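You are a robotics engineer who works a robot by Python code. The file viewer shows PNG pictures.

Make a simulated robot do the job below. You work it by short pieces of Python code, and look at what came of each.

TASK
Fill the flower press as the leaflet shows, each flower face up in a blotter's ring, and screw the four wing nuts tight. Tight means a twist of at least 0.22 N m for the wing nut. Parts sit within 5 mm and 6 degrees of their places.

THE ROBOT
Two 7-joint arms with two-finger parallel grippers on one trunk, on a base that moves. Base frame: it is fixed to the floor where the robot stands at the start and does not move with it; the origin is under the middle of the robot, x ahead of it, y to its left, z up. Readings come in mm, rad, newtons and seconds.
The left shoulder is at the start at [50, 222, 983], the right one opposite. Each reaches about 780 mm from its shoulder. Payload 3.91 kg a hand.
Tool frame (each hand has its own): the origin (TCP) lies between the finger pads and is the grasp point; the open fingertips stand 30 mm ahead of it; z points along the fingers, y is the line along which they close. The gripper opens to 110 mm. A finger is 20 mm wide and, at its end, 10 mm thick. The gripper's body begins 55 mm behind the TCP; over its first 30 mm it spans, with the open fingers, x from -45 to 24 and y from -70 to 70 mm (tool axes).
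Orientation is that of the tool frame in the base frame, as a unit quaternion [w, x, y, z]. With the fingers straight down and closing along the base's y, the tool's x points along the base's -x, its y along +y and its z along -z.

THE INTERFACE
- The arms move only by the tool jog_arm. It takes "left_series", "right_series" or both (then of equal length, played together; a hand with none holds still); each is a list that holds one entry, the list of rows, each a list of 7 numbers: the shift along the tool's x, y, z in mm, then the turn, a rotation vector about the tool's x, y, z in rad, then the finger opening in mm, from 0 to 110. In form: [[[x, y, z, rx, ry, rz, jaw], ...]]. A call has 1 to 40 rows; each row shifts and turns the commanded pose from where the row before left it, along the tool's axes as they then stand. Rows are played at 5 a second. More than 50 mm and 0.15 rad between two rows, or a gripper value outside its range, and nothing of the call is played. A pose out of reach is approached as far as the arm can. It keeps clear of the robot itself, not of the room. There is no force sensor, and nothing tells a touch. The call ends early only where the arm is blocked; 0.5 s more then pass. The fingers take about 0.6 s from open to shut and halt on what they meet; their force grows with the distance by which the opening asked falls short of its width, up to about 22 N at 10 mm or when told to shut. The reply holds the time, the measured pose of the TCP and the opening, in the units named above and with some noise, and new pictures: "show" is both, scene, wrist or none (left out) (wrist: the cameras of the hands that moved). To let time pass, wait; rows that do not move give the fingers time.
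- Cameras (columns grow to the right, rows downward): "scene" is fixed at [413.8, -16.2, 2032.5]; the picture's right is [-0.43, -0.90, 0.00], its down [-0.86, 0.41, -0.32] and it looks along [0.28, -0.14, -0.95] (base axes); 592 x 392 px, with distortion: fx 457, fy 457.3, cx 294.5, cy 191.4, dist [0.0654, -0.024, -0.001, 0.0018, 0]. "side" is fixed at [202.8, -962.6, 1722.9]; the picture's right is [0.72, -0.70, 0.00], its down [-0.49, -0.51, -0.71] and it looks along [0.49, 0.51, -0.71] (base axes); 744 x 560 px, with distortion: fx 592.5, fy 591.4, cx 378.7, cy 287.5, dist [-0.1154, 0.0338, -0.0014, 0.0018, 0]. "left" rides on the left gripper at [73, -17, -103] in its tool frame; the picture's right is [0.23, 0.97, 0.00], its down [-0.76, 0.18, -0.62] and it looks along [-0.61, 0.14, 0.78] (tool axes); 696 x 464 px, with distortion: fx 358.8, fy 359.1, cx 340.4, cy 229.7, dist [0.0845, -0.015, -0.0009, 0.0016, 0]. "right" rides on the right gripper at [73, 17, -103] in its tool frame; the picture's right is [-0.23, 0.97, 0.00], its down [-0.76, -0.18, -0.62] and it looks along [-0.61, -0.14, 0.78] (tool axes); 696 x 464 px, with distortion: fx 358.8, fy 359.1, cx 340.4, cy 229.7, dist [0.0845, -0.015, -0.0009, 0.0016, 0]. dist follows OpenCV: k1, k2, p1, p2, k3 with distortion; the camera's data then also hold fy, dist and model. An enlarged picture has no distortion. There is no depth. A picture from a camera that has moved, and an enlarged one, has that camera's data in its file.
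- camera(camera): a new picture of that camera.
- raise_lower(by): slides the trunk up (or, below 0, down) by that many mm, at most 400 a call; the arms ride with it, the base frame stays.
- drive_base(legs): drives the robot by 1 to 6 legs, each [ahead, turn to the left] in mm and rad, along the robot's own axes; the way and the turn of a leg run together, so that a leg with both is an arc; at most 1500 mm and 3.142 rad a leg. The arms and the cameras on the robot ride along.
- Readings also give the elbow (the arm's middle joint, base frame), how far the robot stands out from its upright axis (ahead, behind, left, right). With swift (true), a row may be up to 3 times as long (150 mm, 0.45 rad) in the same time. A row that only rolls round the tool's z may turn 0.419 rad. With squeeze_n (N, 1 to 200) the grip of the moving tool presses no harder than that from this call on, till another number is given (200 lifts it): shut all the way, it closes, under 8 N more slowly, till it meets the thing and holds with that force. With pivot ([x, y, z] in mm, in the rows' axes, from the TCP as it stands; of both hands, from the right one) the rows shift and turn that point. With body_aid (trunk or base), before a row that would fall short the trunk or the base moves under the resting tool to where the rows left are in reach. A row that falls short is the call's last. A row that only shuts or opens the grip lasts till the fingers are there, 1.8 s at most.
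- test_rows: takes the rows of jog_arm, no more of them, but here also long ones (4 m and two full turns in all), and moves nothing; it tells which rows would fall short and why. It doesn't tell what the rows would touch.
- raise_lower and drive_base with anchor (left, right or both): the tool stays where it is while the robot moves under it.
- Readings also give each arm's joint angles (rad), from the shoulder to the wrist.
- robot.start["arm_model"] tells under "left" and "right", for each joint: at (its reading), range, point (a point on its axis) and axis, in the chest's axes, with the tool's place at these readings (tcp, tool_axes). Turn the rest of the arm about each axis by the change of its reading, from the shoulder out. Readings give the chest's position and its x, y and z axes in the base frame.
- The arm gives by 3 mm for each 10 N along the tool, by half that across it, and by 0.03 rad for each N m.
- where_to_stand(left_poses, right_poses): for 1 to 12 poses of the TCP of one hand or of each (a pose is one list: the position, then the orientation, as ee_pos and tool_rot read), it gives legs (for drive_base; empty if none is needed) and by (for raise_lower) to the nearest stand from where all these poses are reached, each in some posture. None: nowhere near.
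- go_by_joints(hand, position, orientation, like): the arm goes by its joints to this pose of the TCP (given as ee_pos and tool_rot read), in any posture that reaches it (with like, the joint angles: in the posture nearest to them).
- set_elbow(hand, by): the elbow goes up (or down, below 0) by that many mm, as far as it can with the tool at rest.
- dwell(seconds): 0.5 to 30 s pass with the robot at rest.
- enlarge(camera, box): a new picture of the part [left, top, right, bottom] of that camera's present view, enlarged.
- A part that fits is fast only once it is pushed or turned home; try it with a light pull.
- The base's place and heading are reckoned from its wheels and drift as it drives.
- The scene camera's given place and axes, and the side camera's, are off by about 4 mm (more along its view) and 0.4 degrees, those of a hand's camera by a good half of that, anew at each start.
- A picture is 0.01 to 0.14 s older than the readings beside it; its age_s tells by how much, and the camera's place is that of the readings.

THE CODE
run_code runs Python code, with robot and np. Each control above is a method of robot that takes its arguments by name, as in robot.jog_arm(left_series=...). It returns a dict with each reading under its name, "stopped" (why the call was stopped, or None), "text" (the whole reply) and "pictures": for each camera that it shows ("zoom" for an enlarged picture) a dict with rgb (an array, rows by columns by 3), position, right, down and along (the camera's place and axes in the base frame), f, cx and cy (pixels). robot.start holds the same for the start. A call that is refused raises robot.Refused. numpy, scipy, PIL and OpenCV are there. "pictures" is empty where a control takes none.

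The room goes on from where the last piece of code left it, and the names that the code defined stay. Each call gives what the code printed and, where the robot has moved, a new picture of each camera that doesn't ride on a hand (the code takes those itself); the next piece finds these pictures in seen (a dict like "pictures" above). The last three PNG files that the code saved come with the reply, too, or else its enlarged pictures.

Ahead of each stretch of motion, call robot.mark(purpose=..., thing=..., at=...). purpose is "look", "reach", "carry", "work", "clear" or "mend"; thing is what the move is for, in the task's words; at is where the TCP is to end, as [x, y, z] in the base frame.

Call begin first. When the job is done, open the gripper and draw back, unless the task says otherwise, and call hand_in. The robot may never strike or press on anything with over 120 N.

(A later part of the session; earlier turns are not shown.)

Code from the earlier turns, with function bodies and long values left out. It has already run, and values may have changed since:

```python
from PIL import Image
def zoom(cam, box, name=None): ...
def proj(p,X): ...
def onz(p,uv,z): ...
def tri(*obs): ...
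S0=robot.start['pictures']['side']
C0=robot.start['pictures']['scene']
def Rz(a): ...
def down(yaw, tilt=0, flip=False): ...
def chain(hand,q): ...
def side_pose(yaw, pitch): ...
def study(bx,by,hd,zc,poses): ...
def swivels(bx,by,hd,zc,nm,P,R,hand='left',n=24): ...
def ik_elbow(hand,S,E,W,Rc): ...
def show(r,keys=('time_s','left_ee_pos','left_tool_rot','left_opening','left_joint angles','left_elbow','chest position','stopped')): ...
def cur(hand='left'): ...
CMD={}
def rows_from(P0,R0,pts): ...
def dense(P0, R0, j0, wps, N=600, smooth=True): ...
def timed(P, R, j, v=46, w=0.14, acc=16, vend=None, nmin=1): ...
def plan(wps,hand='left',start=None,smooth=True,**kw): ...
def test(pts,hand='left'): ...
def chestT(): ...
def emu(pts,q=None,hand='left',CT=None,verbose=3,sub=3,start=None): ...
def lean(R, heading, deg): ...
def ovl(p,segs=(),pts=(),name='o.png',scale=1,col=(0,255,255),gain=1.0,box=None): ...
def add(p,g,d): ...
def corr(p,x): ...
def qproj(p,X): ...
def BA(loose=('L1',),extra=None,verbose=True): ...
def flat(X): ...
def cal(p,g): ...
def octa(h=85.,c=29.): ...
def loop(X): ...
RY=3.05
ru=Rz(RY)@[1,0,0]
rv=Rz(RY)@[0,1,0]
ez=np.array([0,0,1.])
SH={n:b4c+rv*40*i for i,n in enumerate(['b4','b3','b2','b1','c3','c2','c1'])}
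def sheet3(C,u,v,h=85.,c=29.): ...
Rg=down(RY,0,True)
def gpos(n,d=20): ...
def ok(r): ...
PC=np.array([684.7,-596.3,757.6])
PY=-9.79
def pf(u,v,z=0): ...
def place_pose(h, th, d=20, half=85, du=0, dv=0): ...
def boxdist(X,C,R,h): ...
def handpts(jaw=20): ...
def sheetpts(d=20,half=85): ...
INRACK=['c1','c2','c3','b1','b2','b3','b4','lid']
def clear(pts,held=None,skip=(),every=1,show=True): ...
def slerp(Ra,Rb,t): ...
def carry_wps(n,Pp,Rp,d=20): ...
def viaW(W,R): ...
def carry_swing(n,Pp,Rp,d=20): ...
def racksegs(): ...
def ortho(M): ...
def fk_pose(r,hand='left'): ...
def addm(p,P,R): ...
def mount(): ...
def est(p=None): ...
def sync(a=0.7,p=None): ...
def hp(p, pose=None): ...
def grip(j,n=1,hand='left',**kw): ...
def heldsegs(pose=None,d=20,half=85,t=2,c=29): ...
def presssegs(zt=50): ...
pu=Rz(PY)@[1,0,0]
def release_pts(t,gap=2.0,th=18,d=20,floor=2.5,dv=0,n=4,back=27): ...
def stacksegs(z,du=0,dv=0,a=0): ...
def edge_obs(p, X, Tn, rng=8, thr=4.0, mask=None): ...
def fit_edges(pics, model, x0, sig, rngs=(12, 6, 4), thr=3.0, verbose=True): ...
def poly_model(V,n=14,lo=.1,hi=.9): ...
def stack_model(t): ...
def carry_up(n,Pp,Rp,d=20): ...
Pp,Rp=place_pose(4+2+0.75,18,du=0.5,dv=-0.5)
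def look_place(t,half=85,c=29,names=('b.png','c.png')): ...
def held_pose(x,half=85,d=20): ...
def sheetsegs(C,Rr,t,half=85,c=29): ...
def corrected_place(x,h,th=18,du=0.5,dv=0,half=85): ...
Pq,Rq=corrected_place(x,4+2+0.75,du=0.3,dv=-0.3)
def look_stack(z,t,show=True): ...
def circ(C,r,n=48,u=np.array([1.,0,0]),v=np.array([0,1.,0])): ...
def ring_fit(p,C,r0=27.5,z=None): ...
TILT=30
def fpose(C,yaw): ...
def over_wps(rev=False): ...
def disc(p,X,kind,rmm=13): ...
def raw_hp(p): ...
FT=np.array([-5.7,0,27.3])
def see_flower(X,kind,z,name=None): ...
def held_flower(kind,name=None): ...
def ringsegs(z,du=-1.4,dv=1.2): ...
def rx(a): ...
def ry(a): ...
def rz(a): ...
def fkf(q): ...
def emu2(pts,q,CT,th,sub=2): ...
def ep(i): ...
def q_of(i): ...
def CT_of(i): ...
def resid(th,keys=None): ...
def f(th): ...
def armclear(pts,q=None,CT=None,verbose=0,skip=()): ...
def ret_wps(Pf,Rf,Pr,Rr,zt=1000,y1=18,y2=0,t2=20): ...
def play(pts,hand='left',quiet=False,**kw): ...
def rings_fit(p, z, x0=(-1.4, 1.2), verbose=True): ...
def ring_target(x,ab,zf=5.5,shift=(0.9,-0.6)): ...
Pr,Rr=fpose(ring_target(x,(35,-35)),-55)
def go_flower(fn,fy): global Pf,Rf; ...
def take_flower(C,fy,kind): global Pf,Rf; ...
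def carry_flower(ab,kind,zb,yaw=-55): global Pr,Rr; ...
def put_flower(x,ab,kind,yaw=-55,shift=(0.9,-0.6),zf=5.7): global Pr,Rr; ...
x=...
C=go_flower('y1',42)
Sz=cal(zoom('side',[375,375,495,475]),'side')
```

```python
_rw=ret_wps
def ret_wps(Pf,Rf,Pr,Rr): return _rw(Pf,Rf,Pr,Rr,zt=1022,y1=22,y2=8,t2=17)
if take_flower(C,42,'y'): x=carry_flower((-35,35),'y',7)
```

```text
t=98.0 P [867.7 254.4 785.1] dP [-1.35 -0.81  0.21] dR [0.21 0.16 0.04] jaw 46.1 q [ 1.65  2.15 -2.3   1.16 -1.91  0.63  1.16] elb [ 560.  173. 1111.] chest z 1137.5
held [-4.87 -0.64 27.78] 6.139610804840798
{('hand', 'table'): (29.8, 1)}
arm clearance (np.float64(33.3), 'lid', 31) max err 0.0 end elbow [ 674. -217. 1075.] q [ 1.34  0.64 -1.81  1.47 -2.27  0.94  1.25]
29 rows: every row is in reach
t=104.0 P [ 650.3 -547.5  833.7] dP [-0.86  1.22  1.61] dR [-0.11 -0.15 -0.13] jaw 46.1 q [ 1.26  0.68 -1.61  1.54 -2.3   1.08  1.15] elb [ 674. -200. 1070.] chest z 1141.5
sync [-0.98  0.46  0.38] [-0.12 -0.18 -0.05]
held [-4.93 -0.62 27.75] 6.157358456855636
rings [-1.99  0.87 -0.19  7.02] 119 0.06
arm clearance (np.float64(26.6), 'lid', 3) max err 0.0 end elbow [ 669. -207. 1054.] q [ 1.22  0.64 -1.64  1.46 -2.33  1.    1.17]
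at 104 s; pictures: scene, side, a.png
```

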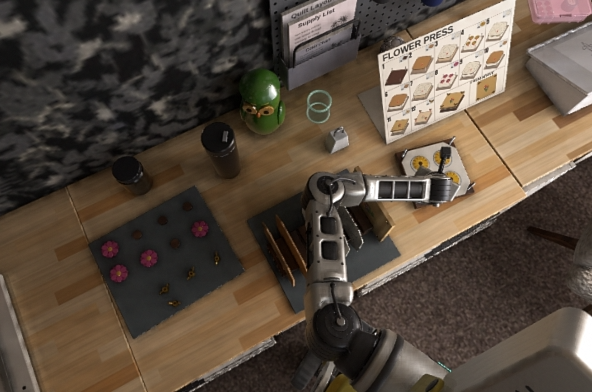

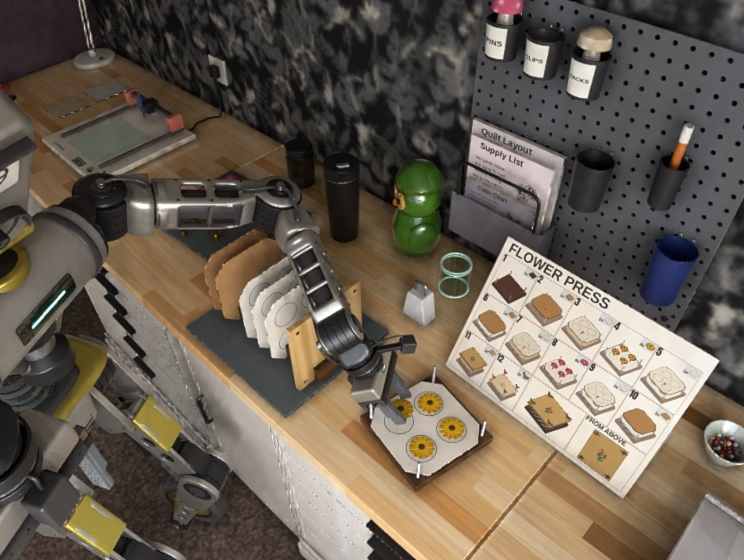

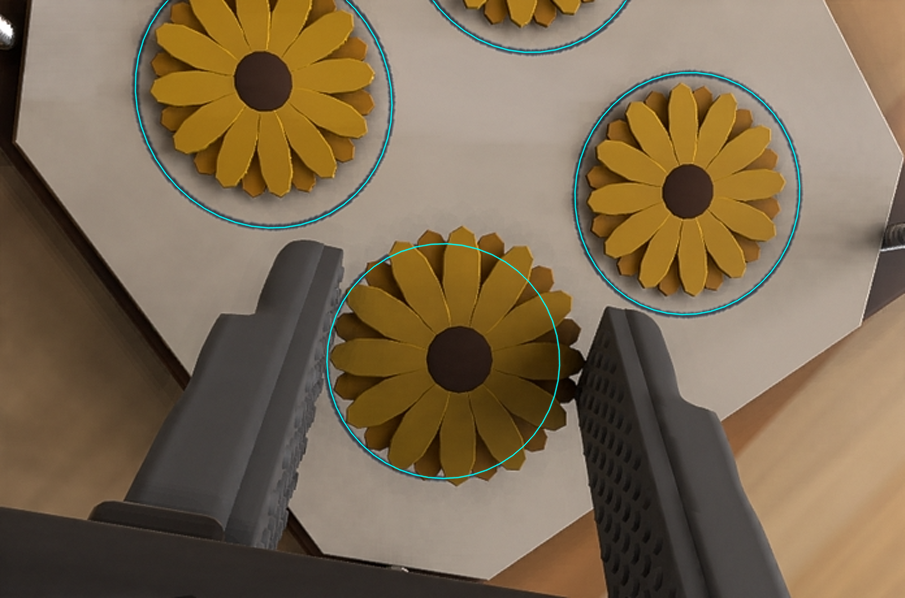

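```python
put_flower(x,(-35,35),'y',shift=(0.3,-0.4),zf=5.8)
P,R=CMD['left']
robot.mark(purpose='reach',thing='second blotter',at=[float(v) for v in gpos('b3')])
pa=plan([(P+ez*45,R,55),(P+ez*135+np.array([0,20,0]),slerp(R,Rg,.2)),(np.array([660,-400,995]),slerp(R,Rg,.65)),(gpos('b3')+ez*62-rv*15,slerp(R,Rg,0.96)),(gpos('b3')+ez*36,Rg,20)])
clear(pa); o=armclear(pa); r=test(pa)
if ok(r):
    play(pa); sync(0.8); La=hp(zoom('left',[220,20,460,290])); ovl(La,racksegs(),name='b.png',scale=1.3,gain=1.2)
Sz=cal(zoom('side',[355,360,505,490]),'side'); Cz=cal(zoom('scene',[388,130,486,215]),'scene'); ovl(Sz,ringsegs(6.2),name='c.png',scale=1.3)
```

```text
t=105.9 P [ 649.8 -548.6  798.9] dP [ 1.11 -1.09  1.99] dR [-0.2  -0.19  0.13] jaw 46.1 q [ 1.2   0.65 -1.62  1.48 -2.35  1.02  1.18] elb [ 667. -207. 1050.] chest z 1141.5
rings [-2.77  0.7  -0.31  6.07] 115 0.06
flower from ring centre [ 1.18 -0.26]
{('hand', 'b2'): (24.1, 12), ('hand', 'b3'): (17.9, 12), ('hand', 'lid'): (35.0, 8), ('hand', 'table'): (42.1, 1)}
arm clearance (np.float64(36.0), 'lid', 1) max err 0.0 end elbow [ 691.   16. 1131.] q [ 1.21  1.45 -1.15  2.18 -1.57  1.65  1.82]
12 rows: every row is in reach
t=109.4 P [ 655.2 -269.7  964.4] dP [ 0.23 -0.04  1.7 ] dR [-0.23  0.11 -0.41] jaw 42.2 q [ 1.38  1.47 -1.32  2.19 -1.55  1.63  1.81] elb [ 689.   17. 1138.] chest z 1141.2
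sync [ 0.03 -0.26  1.81] [-0.18  0.1  -0.34]
at 110 s; pictures: scene, side, a.png, b.png, c.png
```

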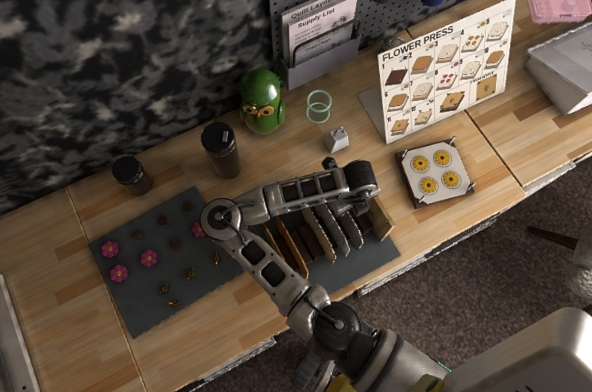

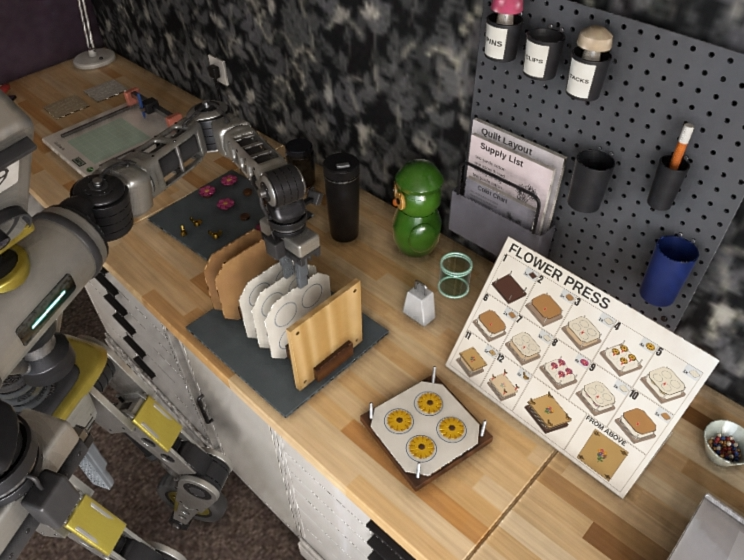

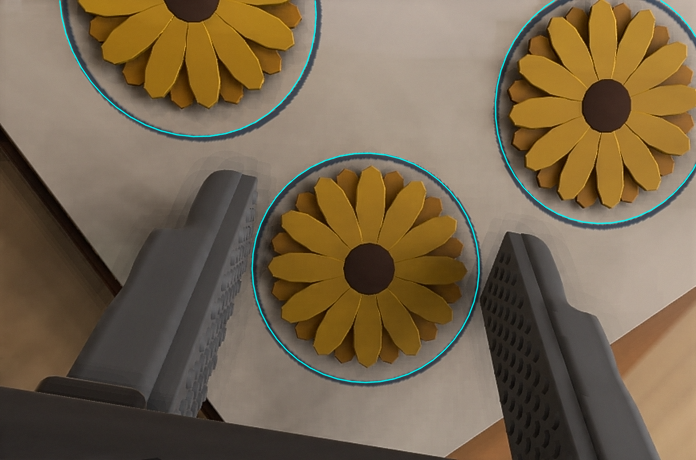

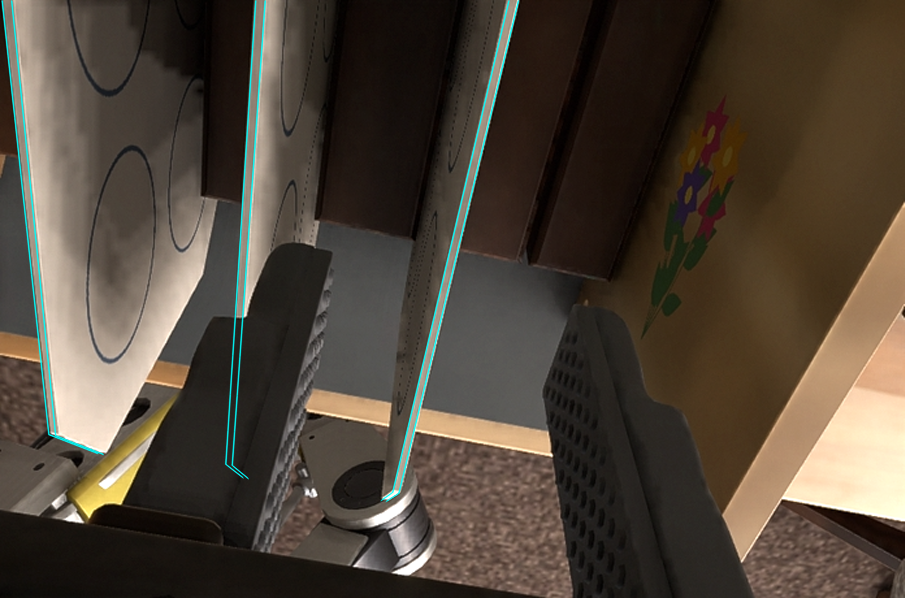

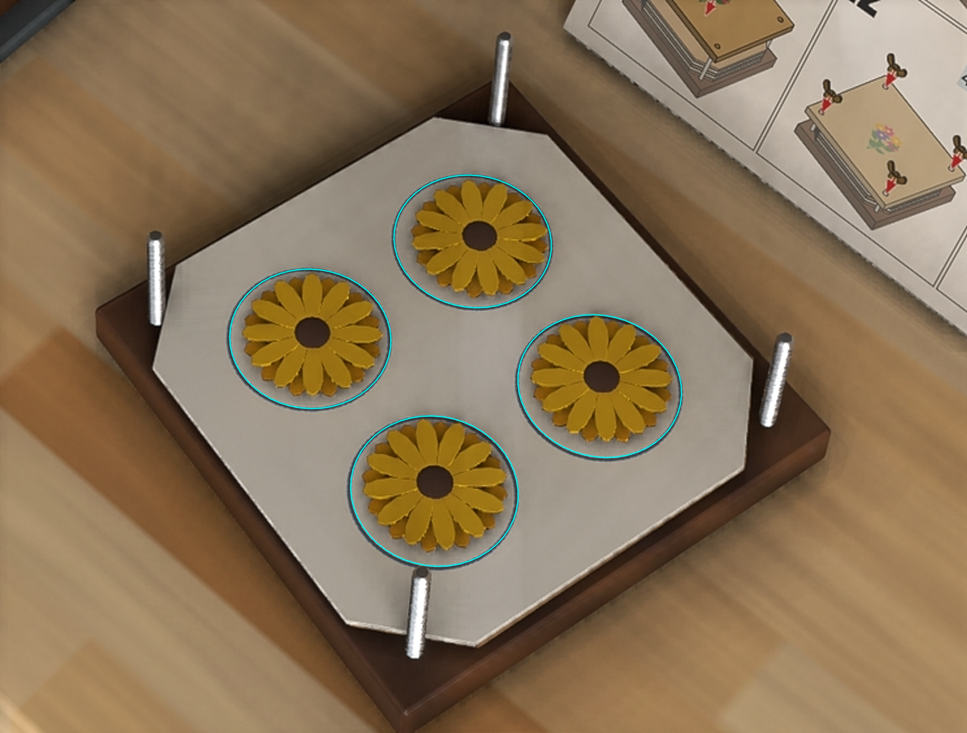

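```python
for ab in ((35,-35),(35,35),(-35,-35),(-35,35)):
    X=pf(*ab,12); X3,e=tri((Sz,disc(Sz,X,'y')[0]),(Cz,disc(Cz,X,'y')[0])); print(ab,Rz(-PY)@(X3-PC)-[*ab,0],np.round(e[0],2))
def zoom_at(camn,X,half):
    p=cal(S0 if camn=='side' else C0,camn); uv=proj(p,X)[0]; a=4/3 if camn=='side' else 1.5
    return cal(zoom(camn,[uv[0]-half*a,uv[1]-half,uv[0]+half*a,uv[1]+half]),camn)
POSTS={'FL':(74,74),'NL':(-74,74),'NR':(-74,-74),'FR':(74,-74)}
def postsegs(p,C,z0=0,z1=51,r=3):
    v=C-p['position']; n=np.cross(v,ez); n/=np.linalg.norm(n)
    return [(C+n*r*s+ez*z0,C+n*r*s+ez*z1) for s in(-1,1)]+loop(circ(C+ez*z1,r,16))
def crop(p,X,h,sc,segs,gain=1.2):
    uv=qproj(p,X)[0].astype(int); ovl(p,segs,name='t.png',scale=sc,box=(max(0,uv[0]-h),max(0,uv[1]-h),uv[0]+h,uv[1]+h),gain=gain); return Image.open('t.png').copy()
def sheet_of(ims,name,cols=4):
    w=max(i.width for i in ims);h=max(i.height for i in ims); S=Image.new('RGB',(w*min(cols,len(ims)),h*((len(ims)+cols-1)//cols)))
    for k,i in enumerate(ims): S.paste(i,((k%cols)*w,(k//cols)*h))
    S.save(name)
PZ={}; ims=[]
for camn,half,h in (('side',40,95),('scene',28,70)):
    for k,ab in POSTS.items():
        p=zoom_at(camn,pf(*ab,26),half); PZ[camn,k]=p; ims.append(crop(p,pf(*ab,26),h,170/h,postsegs(p,pf(*ab))))
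sheet_of(ims,'a.png')
```

```text
(35, -35) [0.19 1.82 9.26] 0.43
(35, 35) [ 0.71 -0.4   9.56] 0.44
(-35, -35) [-0.26  1.97  9.26] 0.47
(-35, 35) [-0.48  0.69  9.48] 0.43
at 111 s; pictures: t.png, a.png
```

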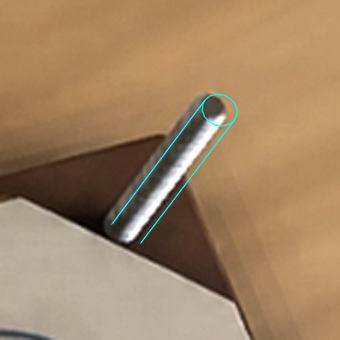

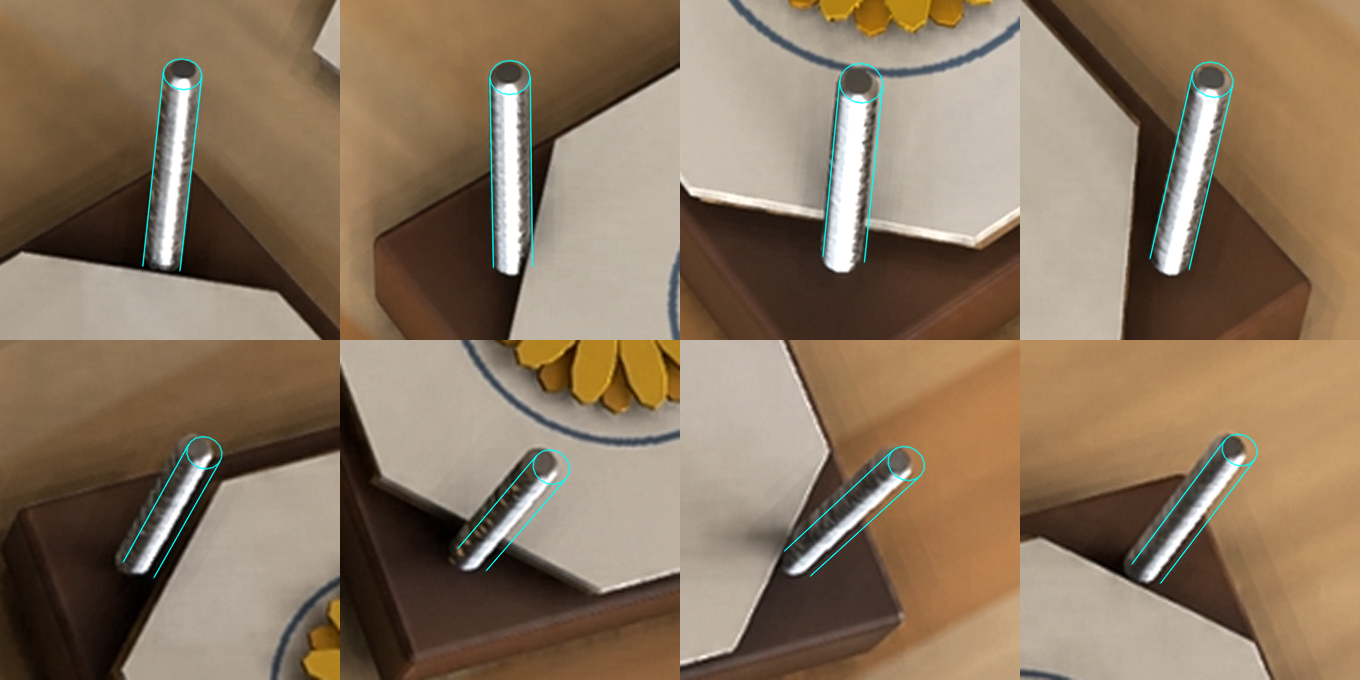

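```python
picks={'side':[(181,70),(510,72),(857,80),(1211,77)],'scene':[(201,449),(545,465),(900,462),(1233,447)]}
TIP={}
for i,(k,ab) in enumerate(POSTS.items()):
    ob=[]
    for camn,h,oy in (('side',95,0),('scene',70,340)):
        p=PZ[camn,k]; uv0=qproj(p,pf(*ab,26))[0].astype(int)-h; u=np.array(picks[camn][i])-[340*i,oy]
        ob.append((p,(u+.5)/(170/h)-.5+uv0))
    X,e=tri(*ob); TIP[k]=X; print(k,X,Rz(-PY)@(X-PC)-[*ab,0],np.round(e[0],2))
```

```text
FL [ 770.63 -535.55  808.99] [ 0.35  0.47 51.39] 0.21
NL [ 625.06 -510.12  808.47] [ 0.58  0.78 50.87] 0.02
NR [ 599.56 -655.93  808.24] [ 0.24  0.76 50.64] 0.27
FR [ 745.86 -681.31  807.97] [ 0.72  0.62 50.37] 0.24
at 111 s; pictures: none, as the robot has not moved
```

```python
PC=pf(0.47,0.66,0.6); print(PC)
def take_sheet(n):
    P,R=CMD['left']; play([(P,R,20)][:0]+plan([(gpos(n)+ez*25,Rg,20),(gpos(n),Rg,20)]),squeeze_n=200); r=grip(0,2); INRACK.remove(n); return r['left_opening']
def carry_sheet(n,wps,name):
    robot.mark(purpose='carry',thing=name,at=[float(v) for v in Pp])
    p3=plan(wps); clear(p3,sheetpts()); o=armclear(p3+plan([(Pp,Rp)],start=p3[-1]))
    if not ok(test(p3+[(Pp,Rp,0)])): return False
    play(p3); sync(0.8); return True
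Pp,Rp=place_pose(8.25,18,du=-0.3)
# dry run first
p2=plan([(gpos('b3'),Rg,20)]); p3=plan(carry_up('b3',Pp,Rp),start=p2[-1]); p4=plan([(Pp,Rp)],start=p3[-1])
clear(p3,sheetpts(),skip=('b3',)); o=armclear(p2+p3+p4,verbose=4); r=test(p2+p3+p4)
```

```text
[ 685.28 -595.73  758.2 ]
{('hand', 'b2'): (18.0, 1), ('held', 'b2'): (32.2, 7), ('held', 'lid'): (25.5, 11), ('held', 'table'): (22.2, 1)}
1 [ 655. -270.  954.] [ 1.36  1.46 -1.34  2.18 -1.58  1.6   1.81] [ 691.   17. 1135.] 0.0
5 [ 655. -270.  972.] [ 1.37  1.46 -1.28  2.18 -1.54  1.66  1.82] [ 692.   16. 1136.] 0.0
9 [ 691. -269. 1105.] [ 1.7   1.3  -1.18  2.16 -1.66  2.01  1.79] [ 703.  -28. 1161.] 25.1
13 [ 699. -359. 1101.] [ 2.06  0.94 -1.8   1.96 -1.82  2.01  1.45] [ 695. -120. 1227.] 3.3
17 [ 691. -460. 1084.] [ 2.15  0.5  -2.19  1.71 -1.88  1.79  1.13] [ 638. -222. 1280.] 0.0
21 [ 627. -536. 1000.] [ 1.96  0.1  -2.35  1.56 -2.01  1.7   0.96] [ 566. -320. 1242.] 0.0
25 [ 600. -581.  882.] [ 1.58 -0.07 -2.38  1.2  -2.25  1.66  0.83] [ 530. -360. 1129.] 0.0
28 [ 600. -581.  822.] [ 1.38 -0.09 -2.35  1.01 -2.39  1.62  0.81] [ 519. -355. 1070.] 0.0
arm clearance (np.float64(82.7), 'lid', 28) max err 27.2 end elbow [ 519. -355. 1070.] q [ 1.38 -0.09 -2.35  1.01 -2.39  1.62  0.81]
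28 rows: every row is in reach
at 111 s; pictures: scene, side
```

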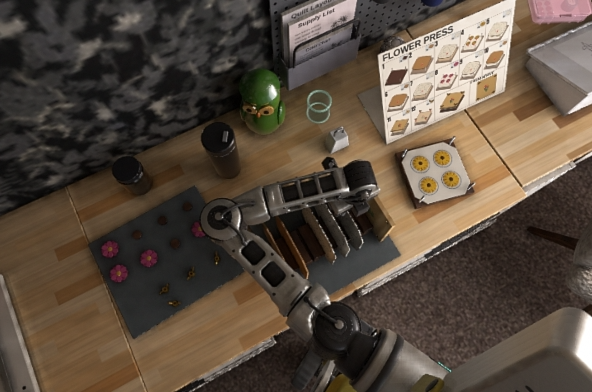

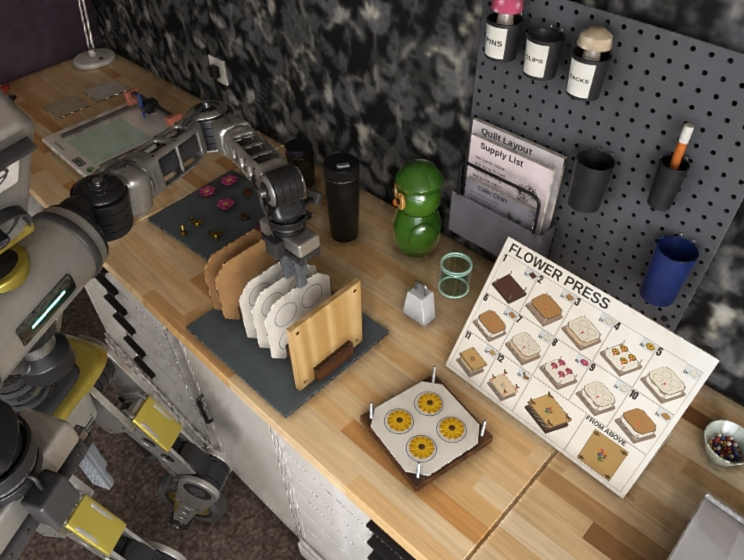

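```python
def carry_mid(n,Pp,Rp):
    G=gpos(n); W=G+190*ez; R2=lean(Rg,RY,48)
    return [(G+ez*57,Rg),viaW(W+ez*75,lean(Rg,RY,22)),viaW(W+ez*88-ru*12-rv*18,R2),viaW((580,min(W[1]-110,-350),1185),slerp(R2,Rp,0.42)),viaW((480,-490,1070),slerp(R2,Rp,0.9)),(Pp+ez*60,Rp)]
p3=plan(carry_mid('b3',Pp,Rp),start=p2[-1]); p4=plan([(Pp,Rp)],start=p3[-1])
clear(p3,sheetpts(),skip=('b3',)); o=armclear(p2+p3+p4,verbose=4); r=test(p2+p3+p4)
```

```text
{('hand', 'b2'): (18.0, 1), ('held', 'b2'): (37.5, 4), ('held', 'table'): (22.8, 1)}
1 [ 655. -270.  954.] [ 1.36  1.46 -1.34  2.18 -1.58  1.6   1.81] [ 691.   17. 1135.] 0.0
5 [ 655. -270.  974.] [ 1.37  1.46 -1.27  2.18 -1.53  1.66  1.82] [ 692.   15. 1136.] 0.0
9 [ 749. -268. 1035.] [ 1.45  1.43 -1.22  2.16 -1.98  1.87  1.7 ] [ 694.    7. 1140.] 0.0
13 [ 779. -301. 1084.] [ 1.57  1.27 -1.35  2.13 -2.37  2.01  1.44] [ 706.  -39. 1146.] 1.0
17 [ 740. -380. 1090.] [ 1.83  0.95 -1.74  2.02 -2.4   2.01  1.15] [ 703. -129. 1186.] 9.3
21 [ 684. -475. 1040.] [ 1.95  0.49 -2.16  1.82 -2.28  1.88  1.  ] [ 649. -243. 1230.] 0.0
25 [ 616. -563.  923.] [ 1.69  0.04 -2.33  1.38 -2.26  1.71  0.86] [ 559. -344. 1162.] 0.0
29 [ 600. -581.  838.] [ 1.43 -0.08 -2.34  1.07 -2.36  1.64  0.81] [ 524. -356. 1085.] 0.0
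30 [ 600. -581.  822.] [ 1.37 -0.09 -2.34  1.01 -2.4   1.63  0.81] [ 519. -355. 1069.] 0.0
arm clearance (np.float64(81.3), 'lid', 30) max err 11.9 end elbow [ 519. -355. 1069.] q [ 1.37 -0.09 -2.34  1.01 -2.4   1.63  0.81]
30 rows: every row is in reach
at 111 s; pictures: scene, side
```

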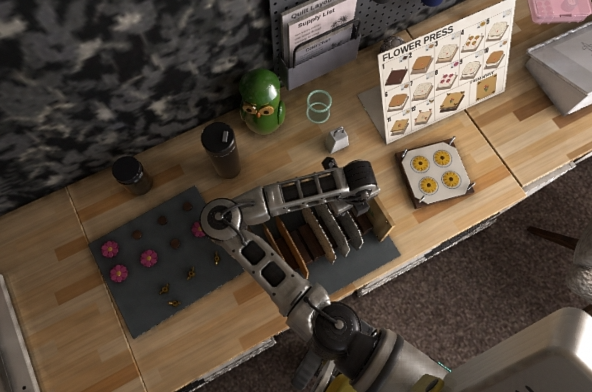

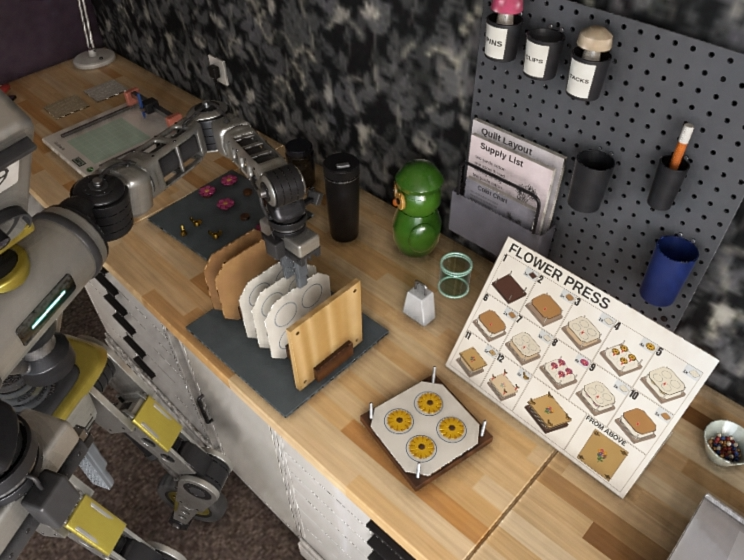

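```python
def carry_mid(n,Pp,Rp):
    G=gpos(n); W=G+190*ez; R2=lean(Rg,RY,38)
    return [(G+ez*57,Rg),viaW(W+ez*80,lean(Rg,RY,16)),viaW(W+ez*108-ru*8-rv*18,R2),viaW((585,min(W[1]-115,-350),1195),slerp(R2,Rp,0.42)),viaW((480,-490,1070),slerp(R2,Rp,0.9)),(Pp+ez*60,Rp)]
p3=plan(carry_mid('b3',Pp,Rp),start=p2[-1]); b=clear(p3,sheetpts(),skip=('b3',))
if b[('held','lid')][0]>25 and ok(test(p2+p3+p4)):
    o_=take_sheet('b3')
    if 0.3<o_<3 and carry_sheet('b3',carry_mid('b3',Pp,Rp),'second blotter'): x=look_place(1.5)
```

```text
{('hand', 'b2'): (18.0, 1), ('held', 'b2'): (37.8, 4), ('held', 'table'): (22.9, 1)}
29 rows: every row is in reach
t=111.5 P [ 654.4 -269.1  927.1] dP [-0.57  0.56  0.4 ] dR [-0.12  0.11  0.27] jaw 20.0 q [ 1.29  1.46 -1.37  2.19 -1.64  1.52  1.82] elb [ 689.   16. 1130.] chest z 1141.2
t=112.3 P [ 654.3 -269.1  927.1] dP [-0.67  0.56  0.4 ] dR [-0.12  0.11  0.27] jaw 1.0 q [ 1.29  1.46 -1.37  2.19 -1.64  1.52  1.82] elb [ 689.   16. 1130.] chest z 1141.2
{('hand', 'b2'): (28.0, 1), ('held', 'b2'): (37.8, 4), ('held', 'table'): (22.9, 1)}
arm clearance (np.float64(81.7), 'lid', 26) max err 10.8 end elbow [ 519. -355. 1070.] q [ 1.37 -0.09 -2.34  1.01 -2.4   1.63  0.81]
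24 rows: every row is in reach
t=117.3 P [ 601.5 -582.6  881.7] dP [ 1.46 -1.58 -0.37] dR [-0.31 -0.02  0.14] jaw 1.0 q [ 1.53 -0.03 -2.29  1.2  -2.35  1.71  0.79] elb [ 543. -355. 1119.] chest z 1140.7
sync [ 1.39 -0.6  -0.42] [-0.33  0.05  0.23]
fit [-0.45  0.09 -1.36 -0.17  0.25  0.25] n [108, 110] med 0.54
at 117 s; pictures: scene, side, b.png, c.png
```

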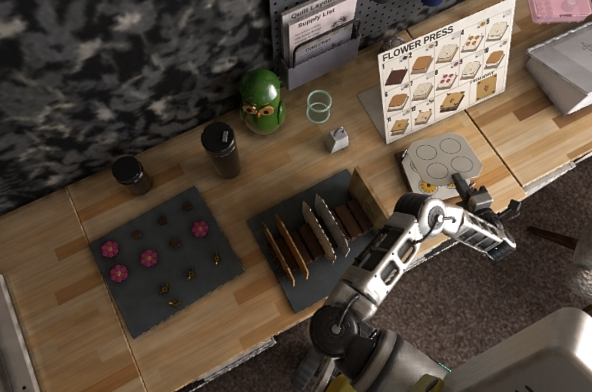

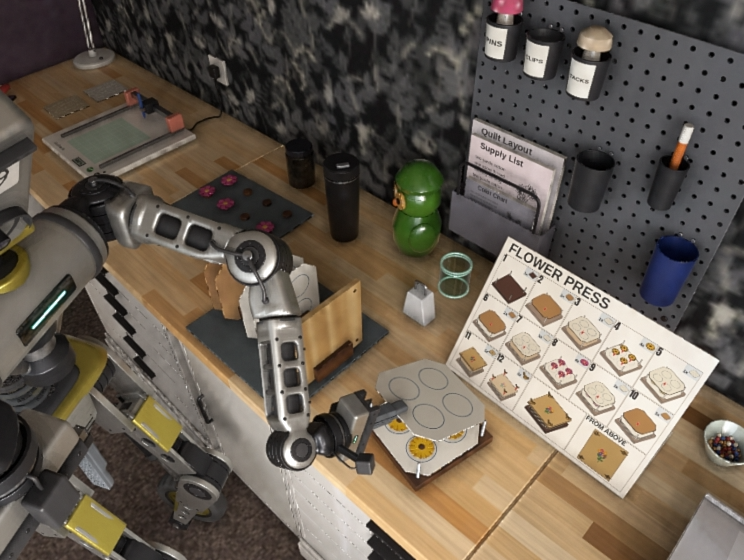

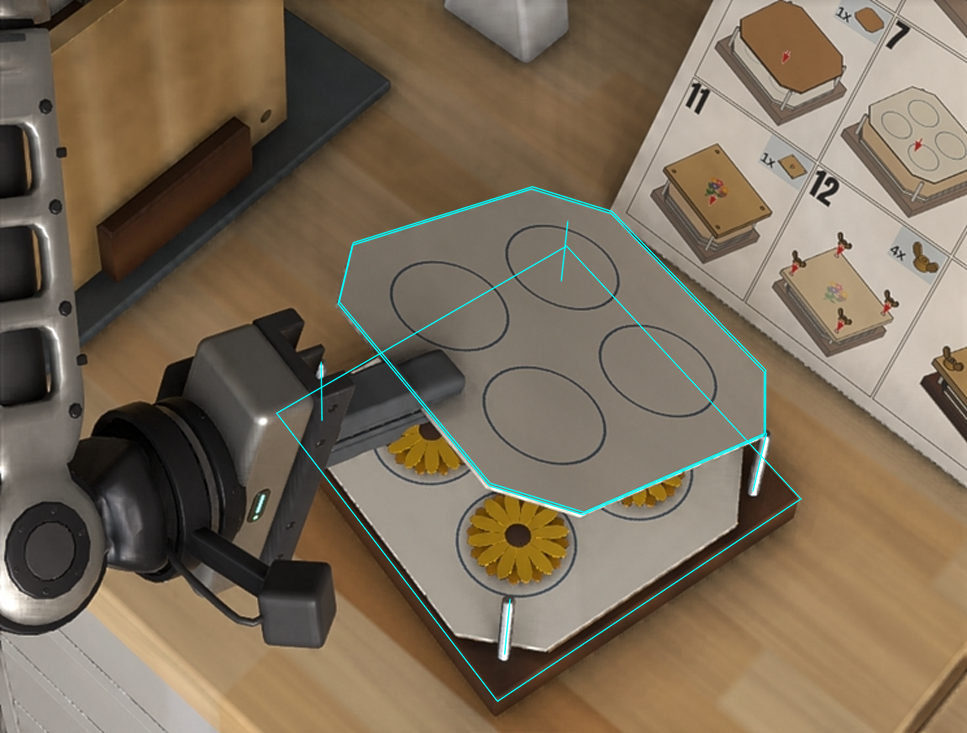

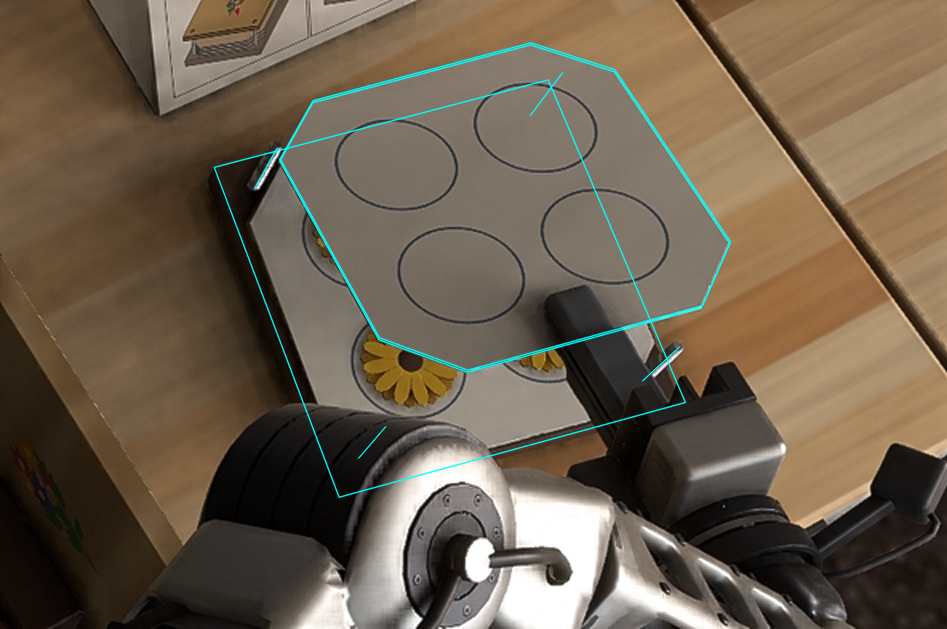

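```python
def lower_sheet(x,h,t,du=-0.5):
    global Pq,Rq
    Pq,Rq=corrected_place(x,h,du=du,dv=0)
    play(plan([(Pq+ez*48,Rq),(Pq,Rq)],v=25,acc=10))
    x2=look_place(t); Cs,Rs=held_pose(x2); F=Rz(-PY)@(Cs+Rs[:,2]*85-PC); P,R=CMD['left']; d=115-R[:,2]@(Cs-P)
    print('far edge',F,'yaw',np.degrees(np.arctan2(Rs[1,2],Rs[0,2]))-PY,'overlap',d); return F,d
F,d=lower_sheet(x,8.0,1.5)
```

```text
t=118.6 P [ 600.9 -581.   824. ] dP [0.61 0.45 0.63] dR [ 0.1  -0.3   0.11] jaw 1.0 q [ 1.38 -0.09 -2.34  1.02 -2.39  1.64  0.81] elb [ 521. -355. 1072.] chest z 1140.7
fit [-0.51  0.61  0.12 -0.08  0.25  0.66] n [108, 109] med 0.52
far edge [84.5   0.64  9.66] yaw 0.09679841653104404 overlap 20.518410826266717
at 119 s; pictures: scene, side, b.png, c.png
```

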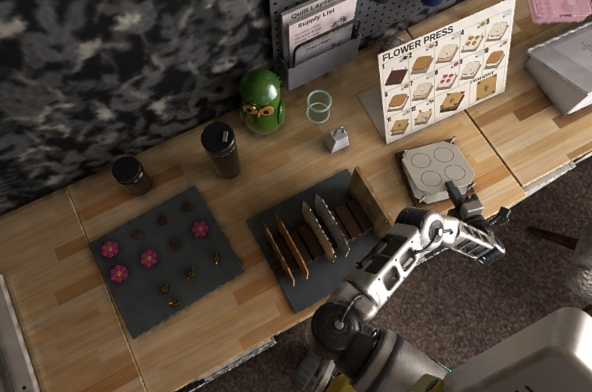

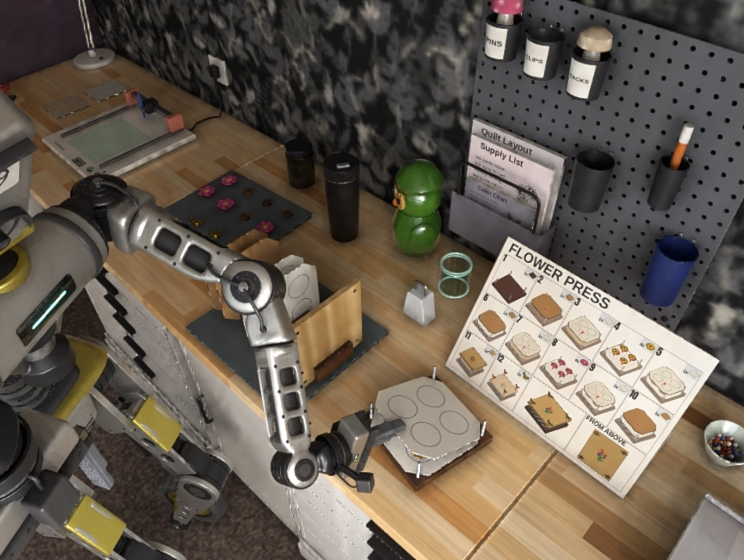

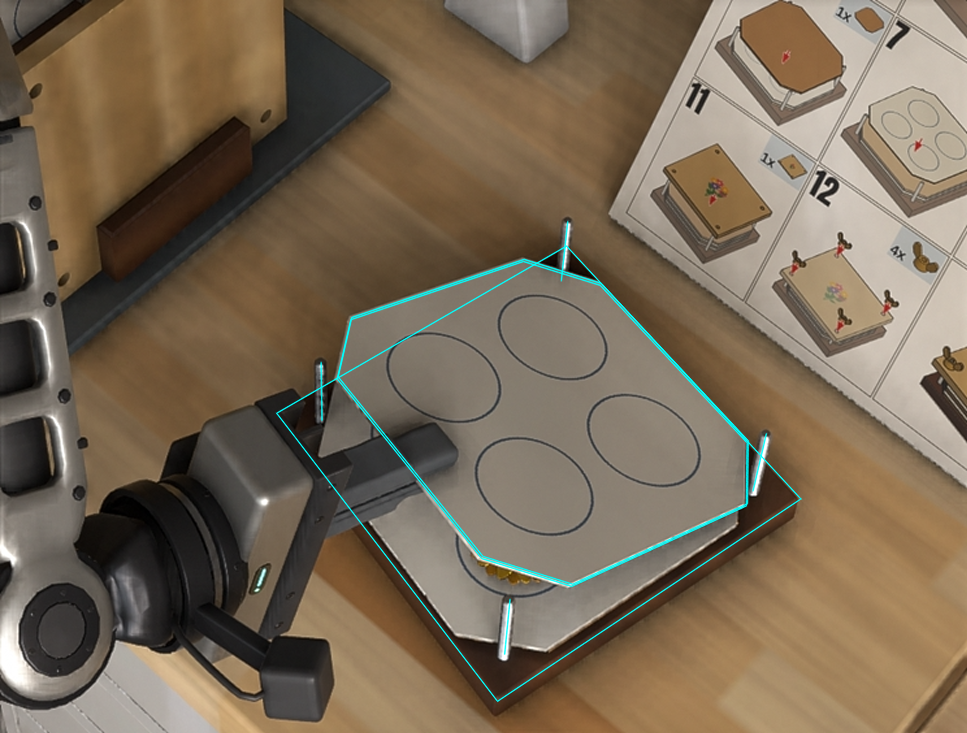

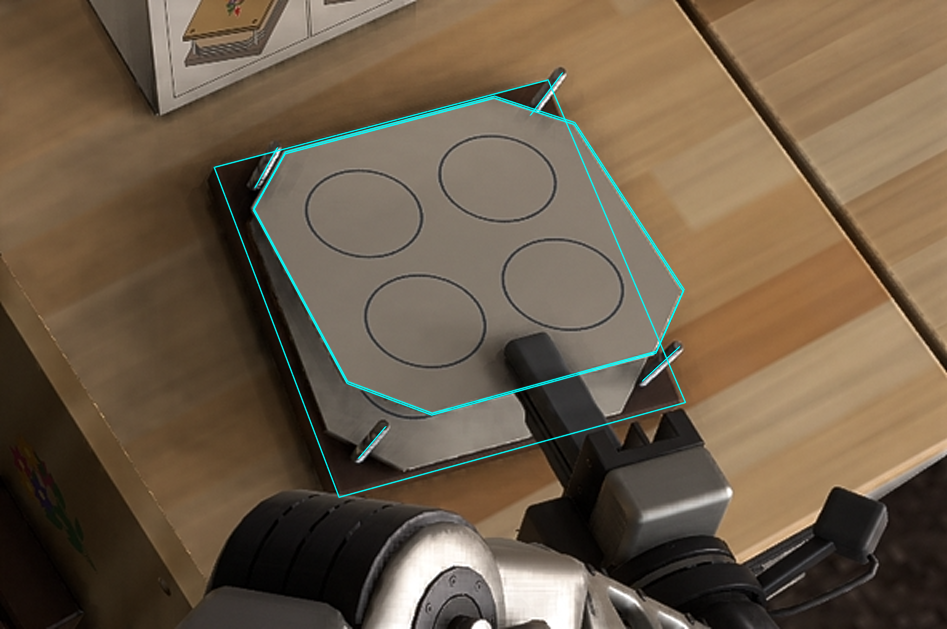

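```python
def to_rack(n,start):
    P,R,j=start; G=gpos(n)
    return plan([(P-pu*12+ez*45,R,40),((590,-500,985),slerp(R,Rg,0.45)),((660,-350,1002),slerp(R,Rg,0.85),24),(G+ez*60-rv*30+ru*5,slerp(R,Rg,0.98)),(G+ez*36,Rg,22)],start=start)
def release_and_go(name,t,gap,d,floor,nxt,nname):
    robot.mark(purpose='clear',thing=name,at=[float(v) for v in CMD['left'][0]-pu*28])
    pts=release_pts(t,gap=gap,d=d,floor=floor,back=d+8); pa=to_rack(nxt,pts[-1])
    clear(pa); o=armclear(pts+pa)
    if not ok(test(pts+pa)): return False
    play(pts)
    robot.mark(purpose='reach',thing=nname,at=[float(v) for v in gpos(nxt)])
    play(pa); sync(0.8); La=hp(zoom('left',[220,20,460,290])); ovl(La,racksegs(),name='a.png',scale=1.3,gain=1.2); return La
La=release_and_go('second blotter',1.5,3.2,20.5,4.5,'c2','second cardboard')
xb,Sb2,Cb2=look_stack(10.5,1.5)
```

```text
{('hand', 'c1'): (23.3, 22), ('hand', 'c2'): (18.4, 22), ('hand', 'lid'): (42.4, 16)}
arm clearance (np.float64(72.9), 'lid', 6) max err 0.0 end elbow [ 569.  162. 1093.] q [ 1.89  2.14 -1.71  2.45 -1.58  1.78  1.42]
30 rows: every row is in reach
t=120.7 P [ 578.8 -576.2  824.9] dP [2.26 1.15 0.53] dR [ 0.34  0.15 -0.04] jaw 76.3 q [ 1.38 -0.11 -2.32  1.05 -2.38  1.68  0.83] elb [ 515. -358. 1072.] chest z 1140.7
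t=125.7 P [ 645.7 -110.7  965.5] dP [-0.76 -0.82  2.8 ] dR [ 0.24 -0.22 -0.19] jaw 22.1 q [ 1.83  2.13 -1.66  2.46 -1.56  1.76  1.43] elb [ 572.  162. 1101.] chest z 1140.3
sync [-0.77 -1.06  3.11] [ 0.2  -0.21 -0.21]
fit [ 1.14  0.23  0.32 11.98] n [112, 112] med 0.5
at 126 s; pictures: scene, side, a.png, b.png, c.png
```

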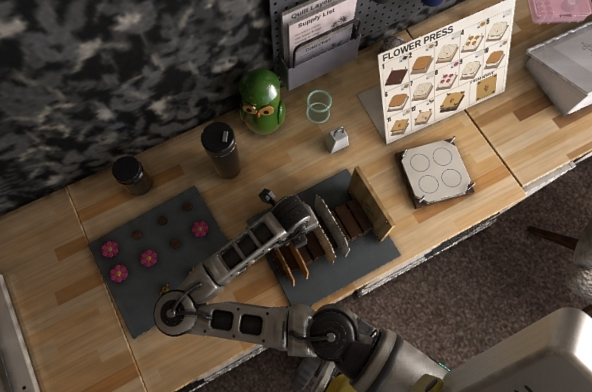

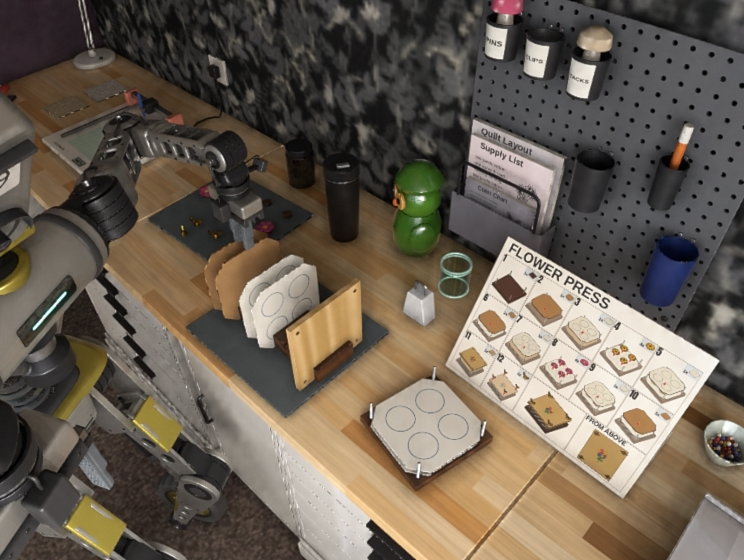

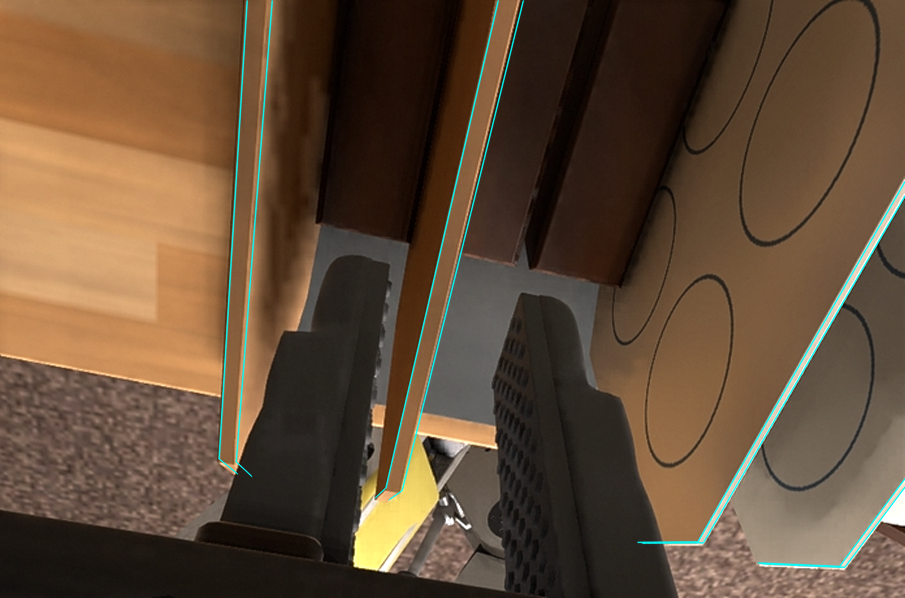

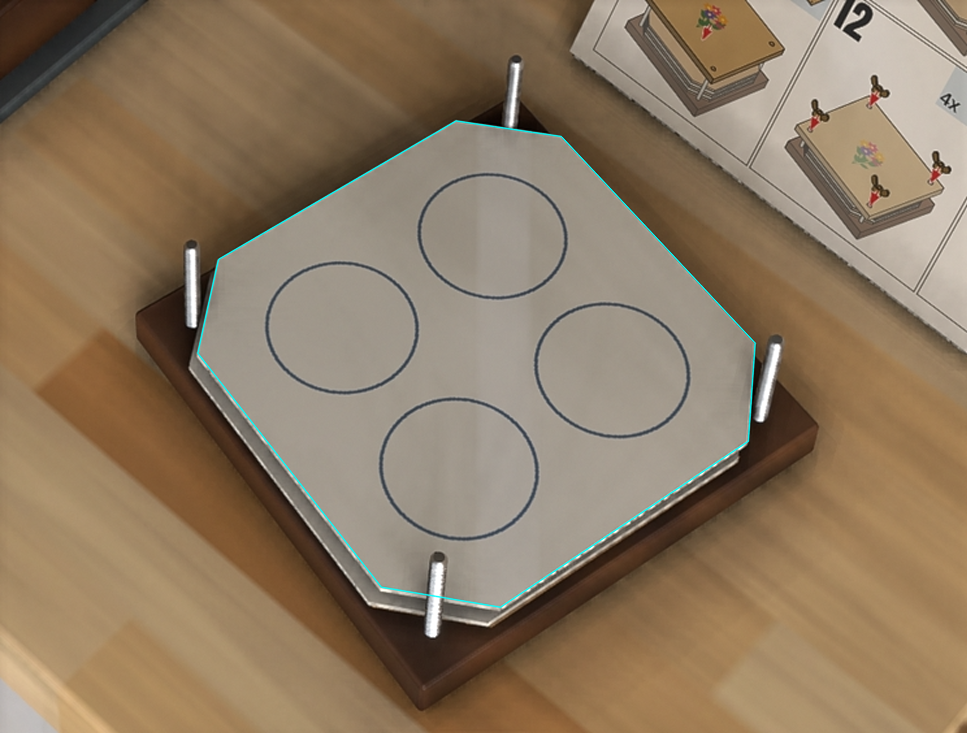

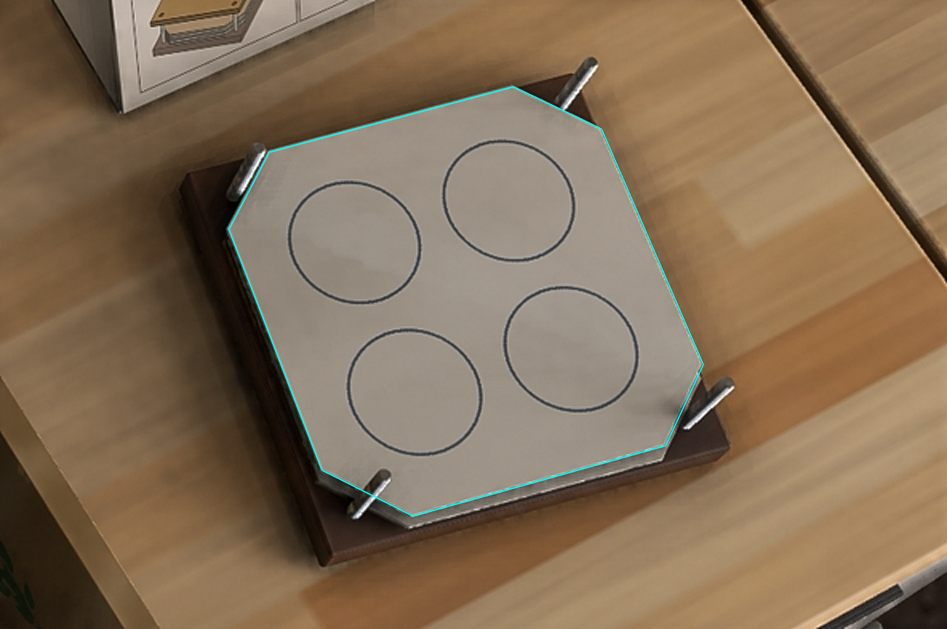

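```python
def carry_far(n,Pp,Rp,sh=30):
    G=gpos(n); W=G+190*ez; R2=lean(Rg,RY,50)
    return [(G+ez*57,Rg),viaW(W+ez*68-rv*sh*.4,lean(Rg,RY,22)),viaW(W+ez*78-ru*8-rv*sh,R2),viaW((615,-285,1185),slerp(R2,Rp,0.3)),viaW((485,-480,1075),slerp(R2,Rp,0.88)),(Pp+ez*60,Rp)]
SH['c2']=SH['c2']+rv*0.3
Pp,Rp=place_pose(12+2+2,18,du=-0.3)
p2=plan([(gpos('c2'),Rg,20)]); p3=plan(carry_far('c2',Pp,Rp),start=p2[-1]); p4=plan([(Pp,Rp)],start=p3[-1])
b=clear(p3,sheetpts(),skip=('c2',)); o=armclear(p2+p3+p4,verbose=4); r=test(p2+p3+p4)
```

```text
{('hand', 'c1'): (17.7, 1), ('held', 'c1'): (37.7, 2), ('held', 'thermos'): (32.2, 8), ('held', 'table'): (22.9, 1)}
1 [ 646. -110.  955.] [ 1.79  2.14 -1.69  2.46 -1.6   1.71  1.42] [ 568.  165. 1106.] 0.0
5 [ 646. -110.  974.] [ 1.77  2.13 -1.59  2.45 -1.52  1.75  1.42] [ 570.  164. 1112.] 0.0
9 [ 743. -121. 1026.] [ 1.67  2.04 -1.41  2.42 -1.94  1.7   1.41] [ 591.  151. 1132.] 0.0
13 [ 784. -174. 1080.] [ 1.55  1.79 -1.31  2.41 -2.34  1.81  1.35] [ 644.  100. 1146.] 0.0
17 [ 761. -333. 1080.] [ 1.58  1.15 -1.48  2.16 -2.56  2.01  1.04] [ 710.  -77. 1144.] 12.6
21 [ 691. -459. 1036.] [ 1.79  0.62 -1.96  1.89 -2.46  2.    0.91] [ 674. -223. 1188.] 0.0
25 [ 617. -562.  930.] [ 1.66  0.09 -2.24  1.41 -2.33  1.77  0.83] [ 572. -339. 1155.] 0.0
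29 [ 600. -581.  846.] [ 1.45 -0.06 -2.32  1.11 -2.37  1.67  0.81] [ 530. -357. 1090.] 0.0
30 [ 600. -581.  830.] [ 1.4  -0.07 -2.32  1.05 -2.4   1.65  0.81] [ 525. -356. 1075.] 0.0
arm clearance (np.float64(85.2), 'lid', 30) max err 14.2 end elbow [ 525. -356. 1075.] q [ 1.4  -0.07 -2.32  1.05 -2.4   1.65  0.81]
30 rows: every row is in reach
at 126 s; pictures: scene, side
```

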